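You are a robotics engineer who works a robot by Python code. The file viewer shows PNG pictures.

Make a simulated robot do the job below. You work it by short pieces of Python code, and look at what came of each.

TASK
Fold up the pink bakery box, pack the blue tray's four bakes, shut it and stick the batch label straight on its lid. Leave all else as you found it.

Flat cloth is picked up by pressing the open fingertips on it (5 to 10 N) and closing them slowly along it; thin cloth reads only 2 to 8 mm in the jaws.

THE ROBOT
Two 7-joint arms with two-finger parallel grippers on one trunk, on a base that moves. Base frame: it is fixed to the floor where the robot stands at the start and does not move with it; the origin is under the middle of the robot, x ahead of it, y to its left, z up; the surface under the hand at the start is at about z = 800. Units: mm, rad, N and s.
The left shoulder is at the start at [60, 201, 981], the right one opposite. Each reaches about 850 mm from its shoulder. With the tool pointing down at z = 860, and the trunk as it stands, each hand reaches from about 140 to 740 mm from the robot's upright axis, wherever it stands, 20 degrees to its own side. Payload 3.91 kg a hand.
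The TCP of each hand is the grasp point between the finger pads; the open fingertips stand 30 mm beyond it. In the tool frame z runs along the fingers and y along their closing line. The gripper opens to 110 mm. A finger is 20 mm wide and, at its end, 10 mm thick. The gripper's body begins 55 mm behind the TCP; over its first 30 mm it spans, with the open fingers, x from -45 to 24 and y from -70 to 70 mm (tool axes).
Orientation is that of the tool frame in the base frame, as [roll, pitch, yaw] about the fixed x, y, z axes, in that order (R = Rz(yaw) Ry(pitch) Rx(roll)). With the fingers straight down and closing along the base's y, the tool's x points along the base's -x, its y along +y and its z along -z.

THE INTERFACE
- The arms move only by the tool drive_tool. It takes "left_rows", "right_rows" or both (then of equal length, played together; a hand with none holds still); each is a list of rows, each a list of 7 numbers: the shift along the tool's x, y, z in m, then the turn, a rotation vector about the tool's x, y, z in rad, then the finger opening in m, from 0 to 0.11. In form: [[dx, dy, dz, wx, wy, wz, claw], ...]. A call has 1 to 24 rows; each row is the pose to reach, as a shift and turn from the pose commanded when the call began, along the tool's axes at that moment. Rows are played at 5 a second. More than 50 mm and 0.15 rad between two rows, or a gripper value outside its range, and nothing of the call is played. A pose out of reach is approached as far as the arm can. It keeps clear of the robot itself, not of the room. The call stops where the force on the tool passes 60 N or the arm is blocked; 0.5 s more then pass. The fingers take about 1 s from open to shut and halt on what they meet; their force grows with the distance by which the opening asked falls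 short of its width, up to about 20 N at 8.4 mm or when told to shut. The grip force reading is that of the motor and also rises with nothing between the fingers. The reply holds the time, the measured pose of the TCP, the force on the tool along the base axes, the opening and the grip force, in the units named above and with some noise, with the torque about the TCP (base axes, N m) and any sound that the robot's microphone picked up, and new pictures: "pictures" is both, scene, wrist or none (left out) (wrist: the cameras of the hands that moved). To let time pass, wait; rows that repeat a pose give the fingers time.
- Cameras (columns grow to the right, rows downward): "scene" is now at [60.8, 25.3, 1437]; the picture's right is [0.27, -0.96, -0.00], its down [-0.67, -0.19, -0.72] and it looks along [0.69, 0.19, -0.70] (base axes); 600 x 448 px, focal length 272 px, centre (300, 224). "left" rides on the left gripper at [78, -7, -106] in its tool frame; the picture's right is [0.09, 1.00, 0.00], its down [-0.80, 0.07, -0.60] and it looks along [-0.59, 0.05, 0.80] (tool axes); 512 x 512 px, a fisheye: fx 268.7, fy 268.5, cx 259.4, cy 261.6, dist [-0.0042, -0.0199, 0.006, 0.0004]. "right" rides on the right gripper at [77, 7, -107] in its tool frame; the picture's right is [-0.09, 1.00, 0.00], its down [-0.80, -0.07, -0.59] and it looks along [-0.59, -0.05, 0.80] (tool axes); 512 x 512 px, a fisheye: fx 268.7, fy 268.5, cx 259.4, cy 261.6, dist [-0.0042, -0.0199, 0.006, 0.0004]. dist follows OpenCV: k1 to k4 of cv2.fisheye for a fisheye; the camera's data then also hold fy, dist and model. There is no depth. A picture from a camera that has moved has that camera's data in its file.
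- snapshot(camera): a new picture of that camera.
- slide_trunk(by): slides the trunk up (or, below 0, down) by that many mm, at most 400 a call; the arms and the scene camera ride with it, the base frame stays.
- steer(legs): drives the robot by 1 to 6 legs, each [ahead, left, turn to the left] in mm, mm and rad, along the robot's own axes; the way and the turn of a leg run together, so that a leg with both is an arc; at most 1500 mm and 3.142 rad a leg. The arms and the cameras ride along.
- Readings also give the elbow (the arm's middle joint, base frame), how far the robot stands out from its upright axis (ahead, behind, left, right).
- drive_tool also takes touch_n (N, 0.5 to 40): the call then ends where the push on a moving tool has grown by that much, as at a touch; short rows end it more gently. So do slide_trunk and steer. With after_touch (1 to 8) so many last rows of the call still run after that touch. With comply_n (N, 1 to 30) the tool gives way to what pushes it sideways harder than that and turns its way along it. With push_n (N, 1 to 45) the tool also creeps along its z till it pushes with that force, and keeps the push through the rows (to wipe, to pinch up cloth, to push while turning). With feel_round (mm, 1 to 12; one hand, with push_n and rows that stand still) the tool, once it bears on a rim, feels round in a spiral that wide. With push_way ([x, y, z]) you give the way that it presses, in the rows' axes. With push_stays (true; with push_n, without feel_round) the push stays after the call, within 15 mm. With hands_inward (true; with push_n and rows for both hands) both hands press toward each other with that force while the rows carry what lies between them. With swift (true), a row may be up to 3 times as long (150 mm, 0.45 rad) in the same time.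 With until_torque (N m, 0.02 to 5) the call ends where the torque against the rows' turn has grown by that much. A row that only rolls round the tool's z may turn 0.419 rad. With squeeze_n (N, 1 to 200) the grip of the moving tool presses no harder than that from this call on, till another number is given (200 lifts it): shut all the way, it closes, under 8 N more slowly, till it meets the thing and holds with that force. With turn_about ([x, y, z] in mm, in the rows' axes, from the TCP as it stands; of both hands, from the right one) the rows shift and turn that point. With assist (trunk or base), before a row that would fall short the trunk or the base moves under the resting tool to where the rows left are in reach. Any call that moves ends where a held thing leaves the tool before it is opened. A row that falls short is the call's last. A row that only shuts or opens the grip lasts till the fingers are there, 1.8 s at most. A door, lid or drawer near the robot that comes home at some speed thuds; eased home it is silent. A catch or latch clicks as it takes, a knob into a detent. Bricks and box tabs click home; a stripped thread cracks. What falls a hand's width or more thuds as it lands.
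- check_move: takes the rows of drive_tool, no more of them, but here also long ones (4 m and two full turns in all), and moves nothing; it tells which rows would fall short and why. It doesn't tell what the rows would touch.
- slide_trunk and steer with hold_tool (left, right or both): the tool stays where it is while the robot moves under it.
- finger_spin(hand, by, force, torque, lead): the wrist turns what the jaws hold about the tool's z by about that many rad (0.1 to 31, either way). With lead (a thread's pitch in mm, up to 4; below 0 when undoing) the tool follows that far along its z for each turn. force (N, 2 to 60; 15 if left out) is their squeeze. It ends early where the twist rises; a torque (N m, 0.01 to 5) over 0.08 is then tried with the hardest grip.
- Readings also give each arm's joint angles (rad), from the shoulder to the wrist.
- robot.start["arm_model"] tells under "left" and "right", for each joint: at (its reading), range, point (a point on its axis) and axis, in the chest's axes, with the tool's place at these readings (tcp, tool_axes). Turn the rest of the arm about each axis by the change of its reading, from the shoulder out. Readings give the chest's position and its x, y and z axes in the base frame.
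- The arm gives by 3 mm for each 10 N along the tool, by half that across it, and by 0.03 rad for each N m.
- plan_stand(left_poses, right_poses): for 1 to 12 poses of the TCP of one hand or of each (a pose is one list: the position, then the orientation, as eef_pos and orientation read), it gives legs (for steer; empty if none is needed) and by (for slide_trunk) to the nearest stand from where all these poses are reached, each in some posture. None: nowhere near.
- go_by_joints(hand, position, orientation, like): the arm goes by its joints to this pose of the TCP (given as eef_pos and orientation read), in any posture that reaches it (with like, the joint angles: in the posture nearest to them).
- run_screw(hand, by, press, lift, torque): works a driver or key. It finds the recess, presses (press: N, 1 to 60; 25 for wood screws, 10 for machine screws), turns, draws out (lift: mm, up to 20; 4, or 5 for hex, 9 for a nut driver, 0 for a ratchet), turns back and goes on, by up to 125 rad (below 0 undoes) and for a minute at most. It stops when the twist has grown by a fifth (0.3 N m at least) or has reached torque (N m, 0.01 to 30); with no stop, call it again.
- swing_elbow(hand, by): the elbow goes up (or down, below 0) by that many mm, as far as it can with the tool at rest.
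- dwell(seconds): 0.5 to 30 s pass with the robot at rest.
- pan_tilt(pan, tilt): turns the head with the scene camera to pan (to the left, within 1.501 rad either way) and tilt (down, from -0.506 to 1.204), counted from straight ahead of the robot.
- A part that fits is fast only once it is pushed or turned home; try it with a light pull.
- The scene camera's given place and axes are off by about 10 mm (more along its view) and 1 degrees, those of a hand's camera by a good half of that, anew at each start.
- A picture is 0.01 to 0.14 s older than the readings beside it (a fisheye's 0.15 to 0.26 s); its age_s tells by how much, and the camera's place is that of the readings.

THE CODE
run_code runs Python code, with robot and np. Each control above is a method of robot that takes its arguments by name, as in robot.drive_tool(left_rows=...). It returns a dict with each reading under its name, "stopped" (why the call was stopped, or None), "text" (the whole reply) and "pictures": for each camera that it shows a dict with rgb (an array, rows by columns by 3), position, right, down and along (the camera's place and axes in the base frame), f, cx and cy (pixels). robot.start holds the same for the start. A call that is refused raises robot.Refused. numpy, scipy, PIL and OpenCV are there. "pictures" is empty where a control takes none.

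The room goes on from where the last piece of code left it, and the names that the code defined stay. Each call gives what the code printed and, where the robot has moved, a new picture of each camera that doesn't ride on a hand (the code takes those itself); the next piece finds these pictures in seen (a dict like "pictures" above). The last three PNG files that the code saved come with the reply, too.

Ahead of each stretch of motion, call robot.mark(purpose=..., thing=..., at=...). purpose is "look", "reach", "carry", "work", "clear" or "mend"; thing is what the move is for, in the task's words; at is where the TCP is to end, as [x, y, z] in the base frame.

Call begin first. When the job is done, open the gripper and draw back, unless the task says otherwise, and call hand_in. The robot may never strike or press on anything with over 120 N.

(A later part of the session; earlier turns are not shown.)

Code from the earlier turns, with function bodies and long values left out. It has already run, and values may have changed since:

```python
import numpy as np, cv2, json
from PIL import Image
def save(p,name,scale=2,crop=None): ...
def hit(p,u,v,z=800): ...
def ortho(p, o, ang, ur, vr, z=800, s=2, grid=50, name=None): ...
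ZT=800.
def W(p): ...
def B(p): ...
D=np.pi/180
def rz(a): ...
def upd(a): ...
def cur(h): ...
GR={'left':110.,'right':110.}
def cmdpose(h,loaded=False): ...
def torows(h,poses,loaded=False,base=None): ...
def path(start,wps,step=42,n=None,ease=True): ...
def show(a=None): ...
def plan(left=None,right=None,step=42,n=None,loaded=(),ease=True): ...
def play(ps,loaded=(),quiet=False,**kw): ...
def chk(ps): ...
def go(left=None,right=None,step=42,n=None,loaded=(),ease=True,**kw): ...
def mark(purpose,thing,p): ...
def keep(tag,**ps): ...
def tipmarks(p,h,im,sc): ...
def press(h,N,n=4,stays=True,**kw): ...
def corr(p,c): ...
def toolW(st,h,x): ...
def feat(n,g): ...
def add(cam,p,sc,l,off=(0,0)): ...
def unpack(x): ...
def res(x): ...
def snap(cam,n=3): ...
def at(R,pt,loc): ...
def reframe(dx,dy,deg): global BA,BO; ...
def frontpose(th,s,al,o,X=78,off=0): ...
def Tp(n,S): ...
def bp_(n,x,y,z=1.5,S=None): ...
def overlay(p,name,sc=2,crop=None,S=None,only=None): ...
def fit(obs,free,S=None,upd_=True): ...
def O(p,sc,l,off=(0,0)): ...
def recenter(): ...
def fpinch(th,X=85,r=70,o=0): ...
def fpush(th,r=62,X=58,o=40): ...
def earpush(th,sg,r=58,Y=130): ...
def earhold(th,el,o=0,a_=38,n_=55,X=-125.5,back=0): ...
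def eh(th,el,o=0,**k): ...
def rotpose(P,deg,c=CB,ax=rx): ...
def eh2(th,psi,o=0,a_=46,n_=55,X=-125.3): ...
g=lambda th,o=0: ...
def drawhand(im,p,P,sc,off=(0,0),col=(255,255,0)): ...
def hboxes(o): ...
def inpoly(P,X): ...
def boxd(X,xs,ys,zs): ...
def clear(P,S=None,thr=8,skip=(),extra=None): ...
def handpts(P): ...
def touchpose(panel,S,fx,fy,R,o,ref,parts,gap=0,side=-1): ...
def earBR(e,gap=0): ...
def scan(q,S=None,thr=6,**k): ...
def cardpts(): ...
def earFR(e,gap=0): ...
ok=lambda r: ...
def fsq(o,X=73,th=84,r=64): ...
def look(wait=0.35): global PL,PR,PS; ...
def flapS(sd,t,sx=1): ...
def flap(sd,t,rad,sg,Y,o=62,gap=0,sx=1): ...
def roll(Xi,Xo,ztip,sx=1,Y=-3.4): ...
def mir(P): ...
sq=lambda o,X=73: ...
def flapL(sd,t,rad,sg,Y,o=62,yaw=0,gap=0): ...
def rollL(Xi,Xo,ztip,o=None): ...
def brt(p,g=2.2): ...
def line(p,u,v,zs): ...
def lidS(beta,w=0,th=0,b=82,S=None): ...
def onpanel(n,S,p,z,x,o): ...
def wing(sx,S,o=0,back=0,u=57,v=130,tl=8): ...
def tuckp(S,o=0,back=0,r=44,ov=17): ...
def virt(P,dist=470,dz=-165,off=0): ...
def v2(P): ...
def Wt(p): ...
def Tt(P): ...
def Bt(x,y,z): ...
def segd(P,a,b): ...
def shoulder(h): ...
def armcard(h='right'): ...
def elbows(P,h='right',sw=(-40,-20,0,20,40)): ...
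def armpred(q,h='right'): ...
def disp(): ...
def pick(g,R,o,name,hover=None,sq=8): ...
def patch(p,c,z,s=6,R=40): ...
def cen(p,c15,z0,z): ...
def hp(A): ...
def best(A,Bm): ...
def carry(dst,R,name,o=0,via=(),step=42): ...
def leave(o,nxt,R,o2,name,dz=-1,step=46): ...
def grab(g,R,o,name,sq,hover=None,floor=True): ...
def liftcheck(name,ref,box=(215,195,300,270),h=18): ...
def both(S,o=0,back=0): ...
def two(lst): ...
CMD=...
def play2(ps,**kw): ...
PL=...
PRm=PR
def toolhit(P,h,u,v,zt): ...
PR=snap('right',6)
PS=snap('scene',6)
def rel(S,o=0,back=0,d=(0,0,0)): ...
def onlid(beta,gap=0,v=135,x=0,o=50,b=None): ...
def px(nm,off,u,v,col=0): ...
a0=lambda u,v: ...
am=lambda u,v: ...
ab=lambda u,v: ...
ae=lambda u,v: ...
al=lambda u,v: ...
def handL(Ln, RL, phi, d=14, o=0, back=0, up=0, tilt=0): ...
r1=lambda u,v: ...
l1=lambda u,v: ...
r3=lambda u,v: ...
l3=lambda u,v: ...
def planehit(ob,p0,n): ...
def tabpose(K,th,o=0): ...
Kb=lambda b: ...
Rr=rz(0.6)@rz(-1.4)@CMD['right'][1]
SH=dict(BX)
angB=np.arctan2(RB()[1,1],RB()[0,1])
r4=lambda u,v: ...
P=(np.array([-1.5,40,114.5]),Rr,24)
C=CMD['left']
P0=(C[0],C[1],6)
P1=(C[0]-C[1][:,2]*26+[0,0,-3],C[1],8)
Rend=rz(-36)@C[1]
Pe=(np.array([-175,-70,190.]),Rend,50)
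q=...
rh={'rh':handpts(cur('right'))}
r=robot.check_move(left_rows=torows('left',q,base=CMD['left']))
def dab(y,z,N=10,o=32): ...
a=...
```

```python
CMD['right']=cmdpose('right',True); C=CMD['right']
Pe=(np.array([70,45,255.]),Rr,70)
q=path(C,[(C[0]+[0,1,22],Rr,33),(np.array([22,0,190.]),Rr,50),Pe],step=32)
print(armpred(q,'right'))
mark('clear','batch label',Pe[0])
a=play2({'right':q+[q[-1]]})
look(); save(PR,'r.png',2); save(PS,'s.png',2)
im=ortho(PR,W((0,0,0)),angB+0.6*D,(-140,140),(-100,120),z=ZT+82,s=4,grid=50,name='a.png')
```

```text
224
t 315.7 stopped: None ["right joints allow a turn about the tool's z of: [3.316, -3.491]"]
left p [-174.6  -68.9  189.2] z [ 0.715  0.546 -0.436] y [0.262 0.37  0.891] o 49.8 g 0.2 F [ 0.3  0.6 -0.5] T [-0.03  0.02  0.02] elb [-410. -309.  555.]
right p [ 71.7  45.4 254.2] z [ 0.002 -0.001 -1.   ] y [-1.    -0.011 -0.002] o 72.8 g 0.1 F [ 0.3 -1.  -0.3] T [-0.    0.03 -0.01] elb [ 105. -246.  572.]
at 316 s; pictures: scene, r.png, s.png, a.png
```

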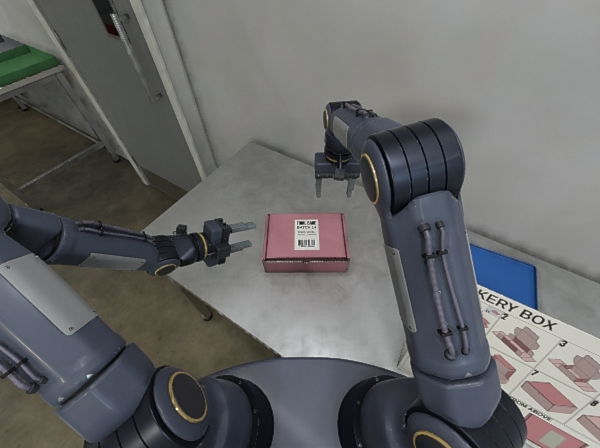

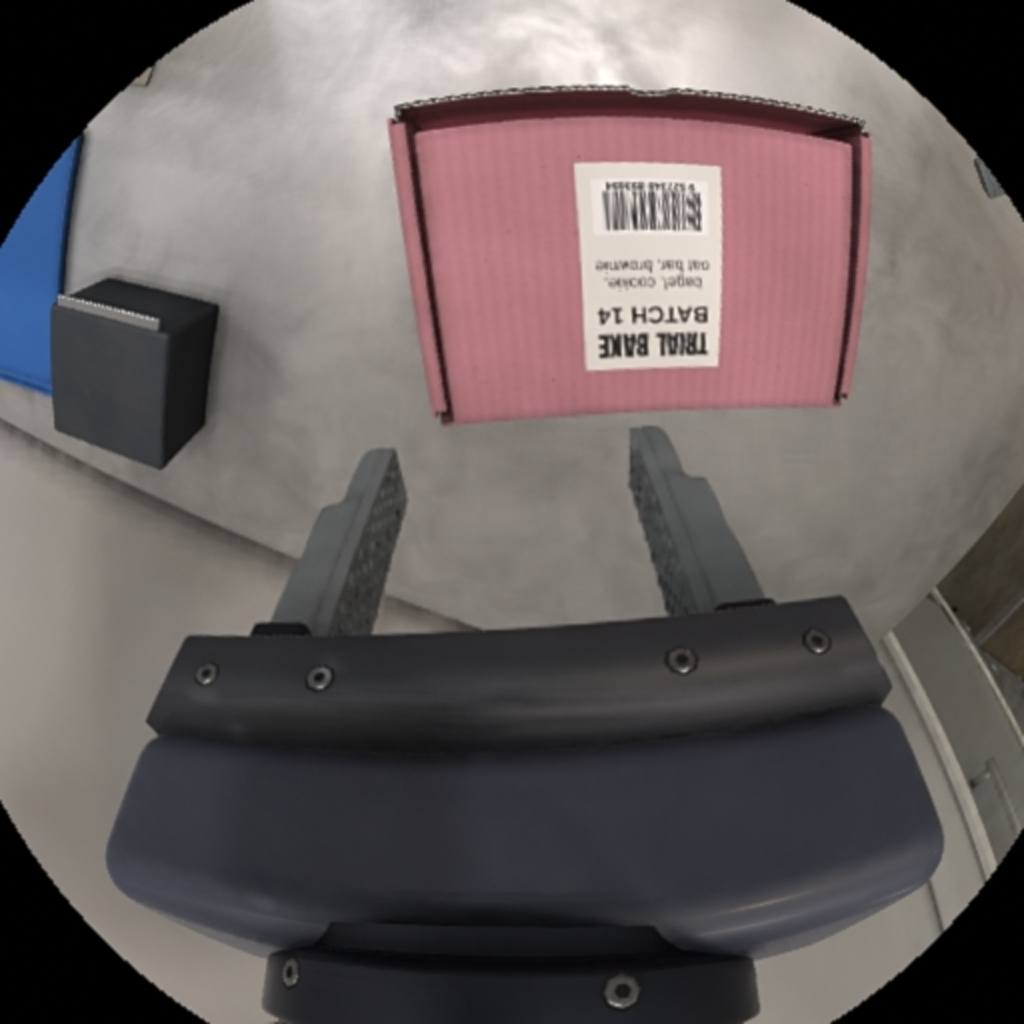

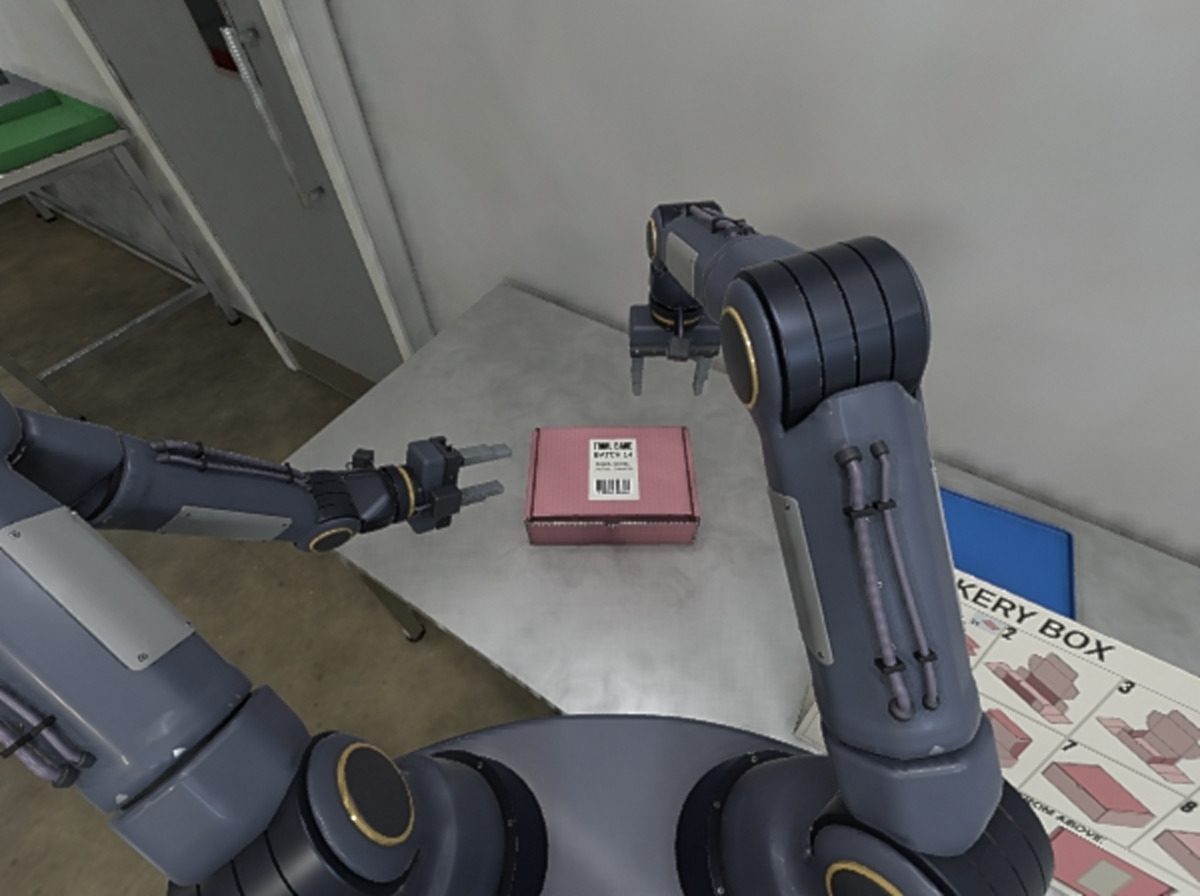

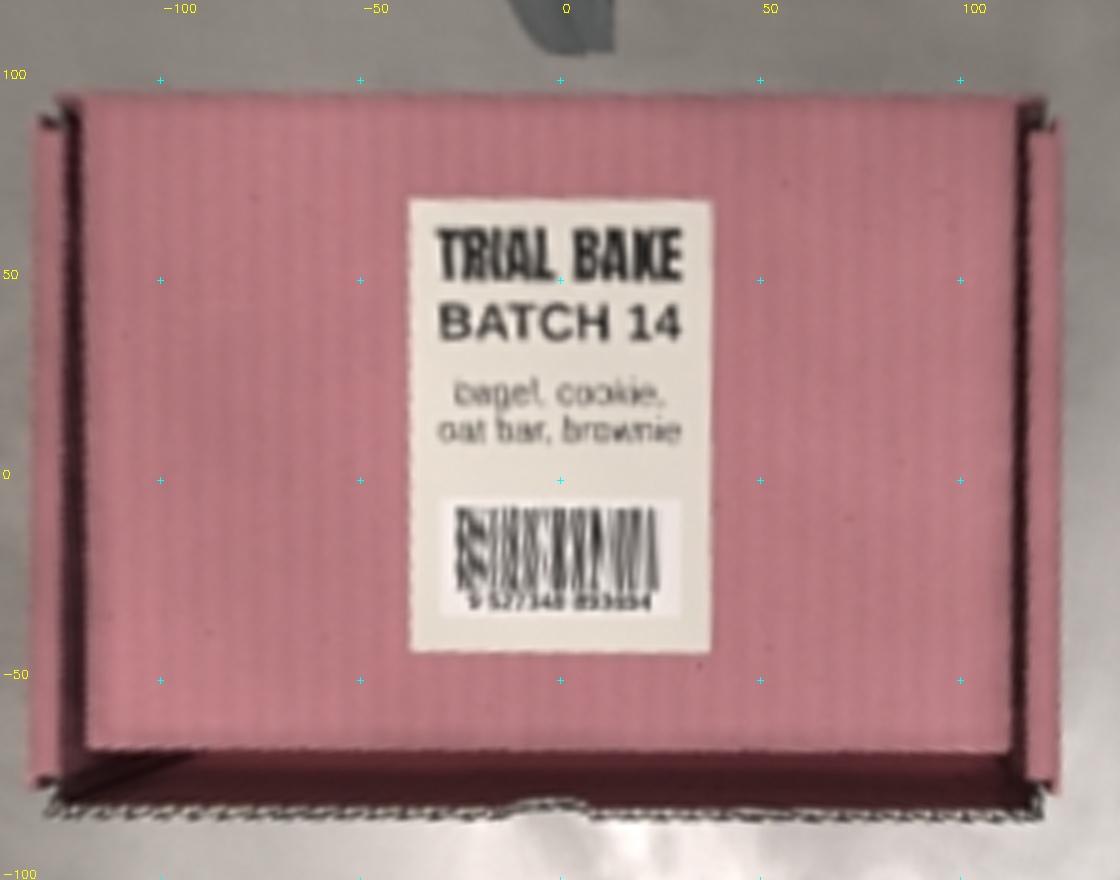

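```python
PRx=PR
a=upd(robot.dwell(seconds=3)); show(a)
look()
d=np.abs(cv2.GaussianBlur(PR['rgb'],(3,3),0).astype(int)-cv2.GaussianBlur(PRx['rgb'],(3,3),0).astype(int)).max(2); print('change in picture: max',d.max(),'px>25:',(d>25).sum())
h_=lambda u,v,z:B(hit(PR,u/2,v/2,ZT+z))
lab=[h_(722,166,81),h_(574,162,81),h_(587,371,84),h_(718,367,84)]; lid=[h_(852,143,80),h_(415,131,80),h_(454,422,85),h_(836,404,85)]
ang=lambda a_,b_:np.degrees(np.arctan2(*(b_-a_)[[1,0]]))
print('label sides',ang(lab[0],lab[3]).round(1),ang(lab[1],lab[2]).round(1),'lid sides',ang(lid[0],lid[3]).round(1),ang(lid[1],lid[2]).round(1),'centres',np.mean(lab,0).round(1),np.mean(lid,0).round(1))
print('dispenser corner now',h_(218,305,0).round(1),'before (292,15)')
A_=ortho(PR,W((0,0,0)),angB+0.6*D,(-140,140),(-100,120),z=ZT+85,s=2,grid=50)
B_=ortho(PRm,W((0,0,0)),angB+0.6*D,(-140,140),(-100,120),z=ZT+85,s=2,grid=50)
Image.fromarray(np.hstack([A_,B_])).save('a.png'); save(PL,'l.png',3,(70,30,330,290)); save(PS,'s.png',7,(250,195,370,290))
```

```text
t 318.7 stopped: None []
left p [-174.6  -68.8  189.1] z [ 0.715  0.546 -0.436] y [0.262 0.37  0.891] o 49.8 g 0.1 F [-0.5 -0.1 -0.2] T [0.02 0.01 0.  ] elb [-410. -309.  555.]
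right p [ 71.5  45.7 254.7] z [-0.005 -0.005 -1.   ] y [-1.    -0.01   0.005] o 69.5 g 0.0 F [-0.  -0.7 -0.3] T [-0.01  0.04  0.  ] elb [ 106. -244.  572.]
change in picture: max 90 px>25: 4271
label sides 89.8 90.5 lid sides 90.5 90.3 centres [-1.8 13.5 82.5] [-5.3 12.5 82.5]
dispenser corner now [290.7  13.2   0. ] before (292,15)
at 319 s; pictures: scene, a.png, l.png, s.png
```

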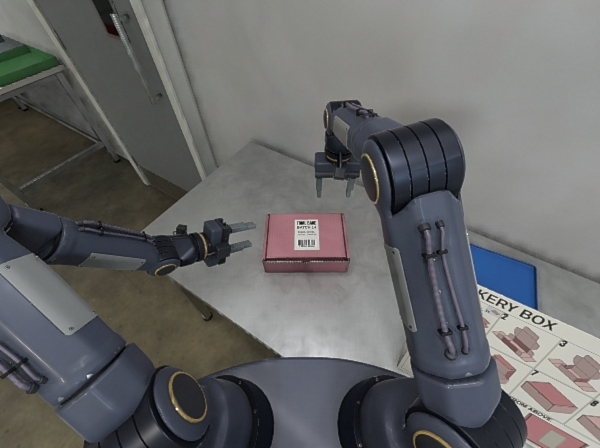

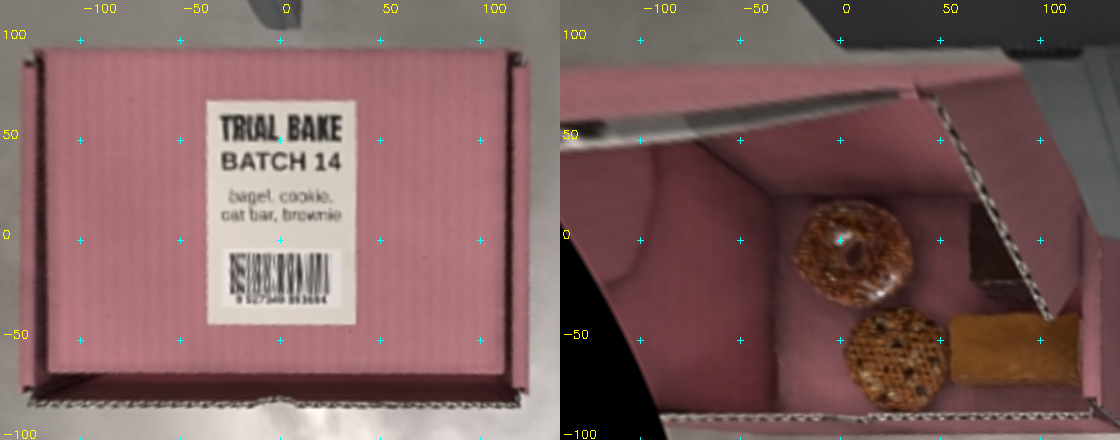

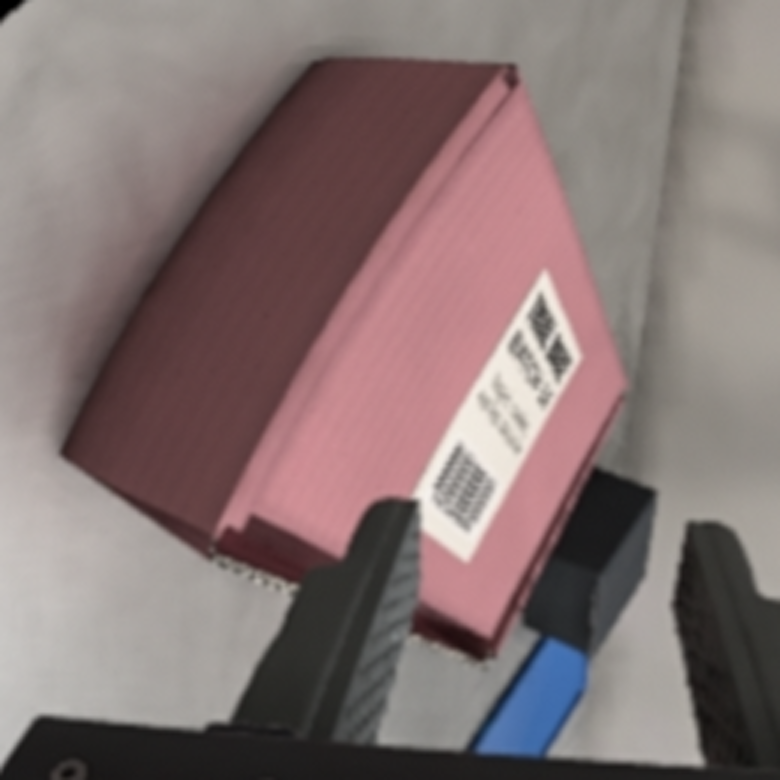

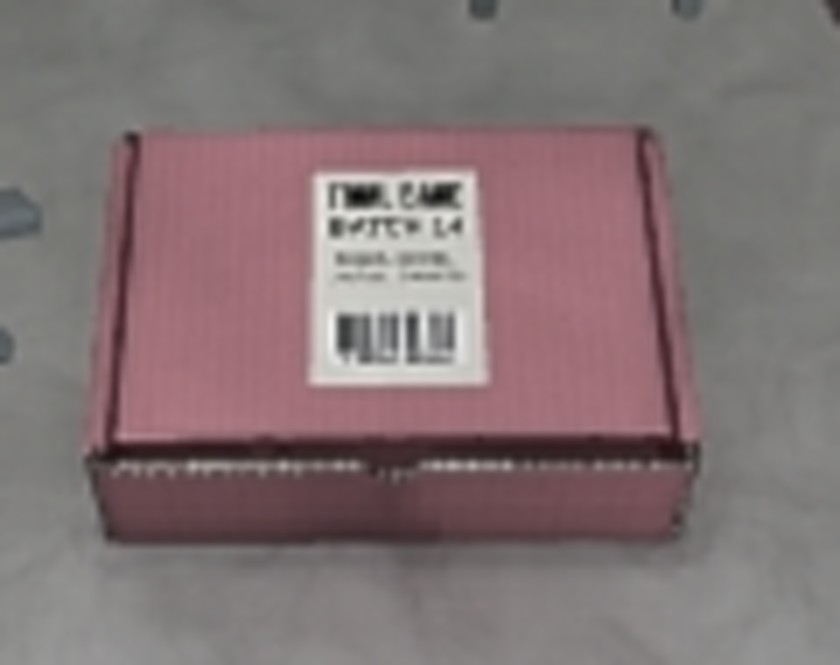

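Request:
hand_in()

```text
Handed in.
```

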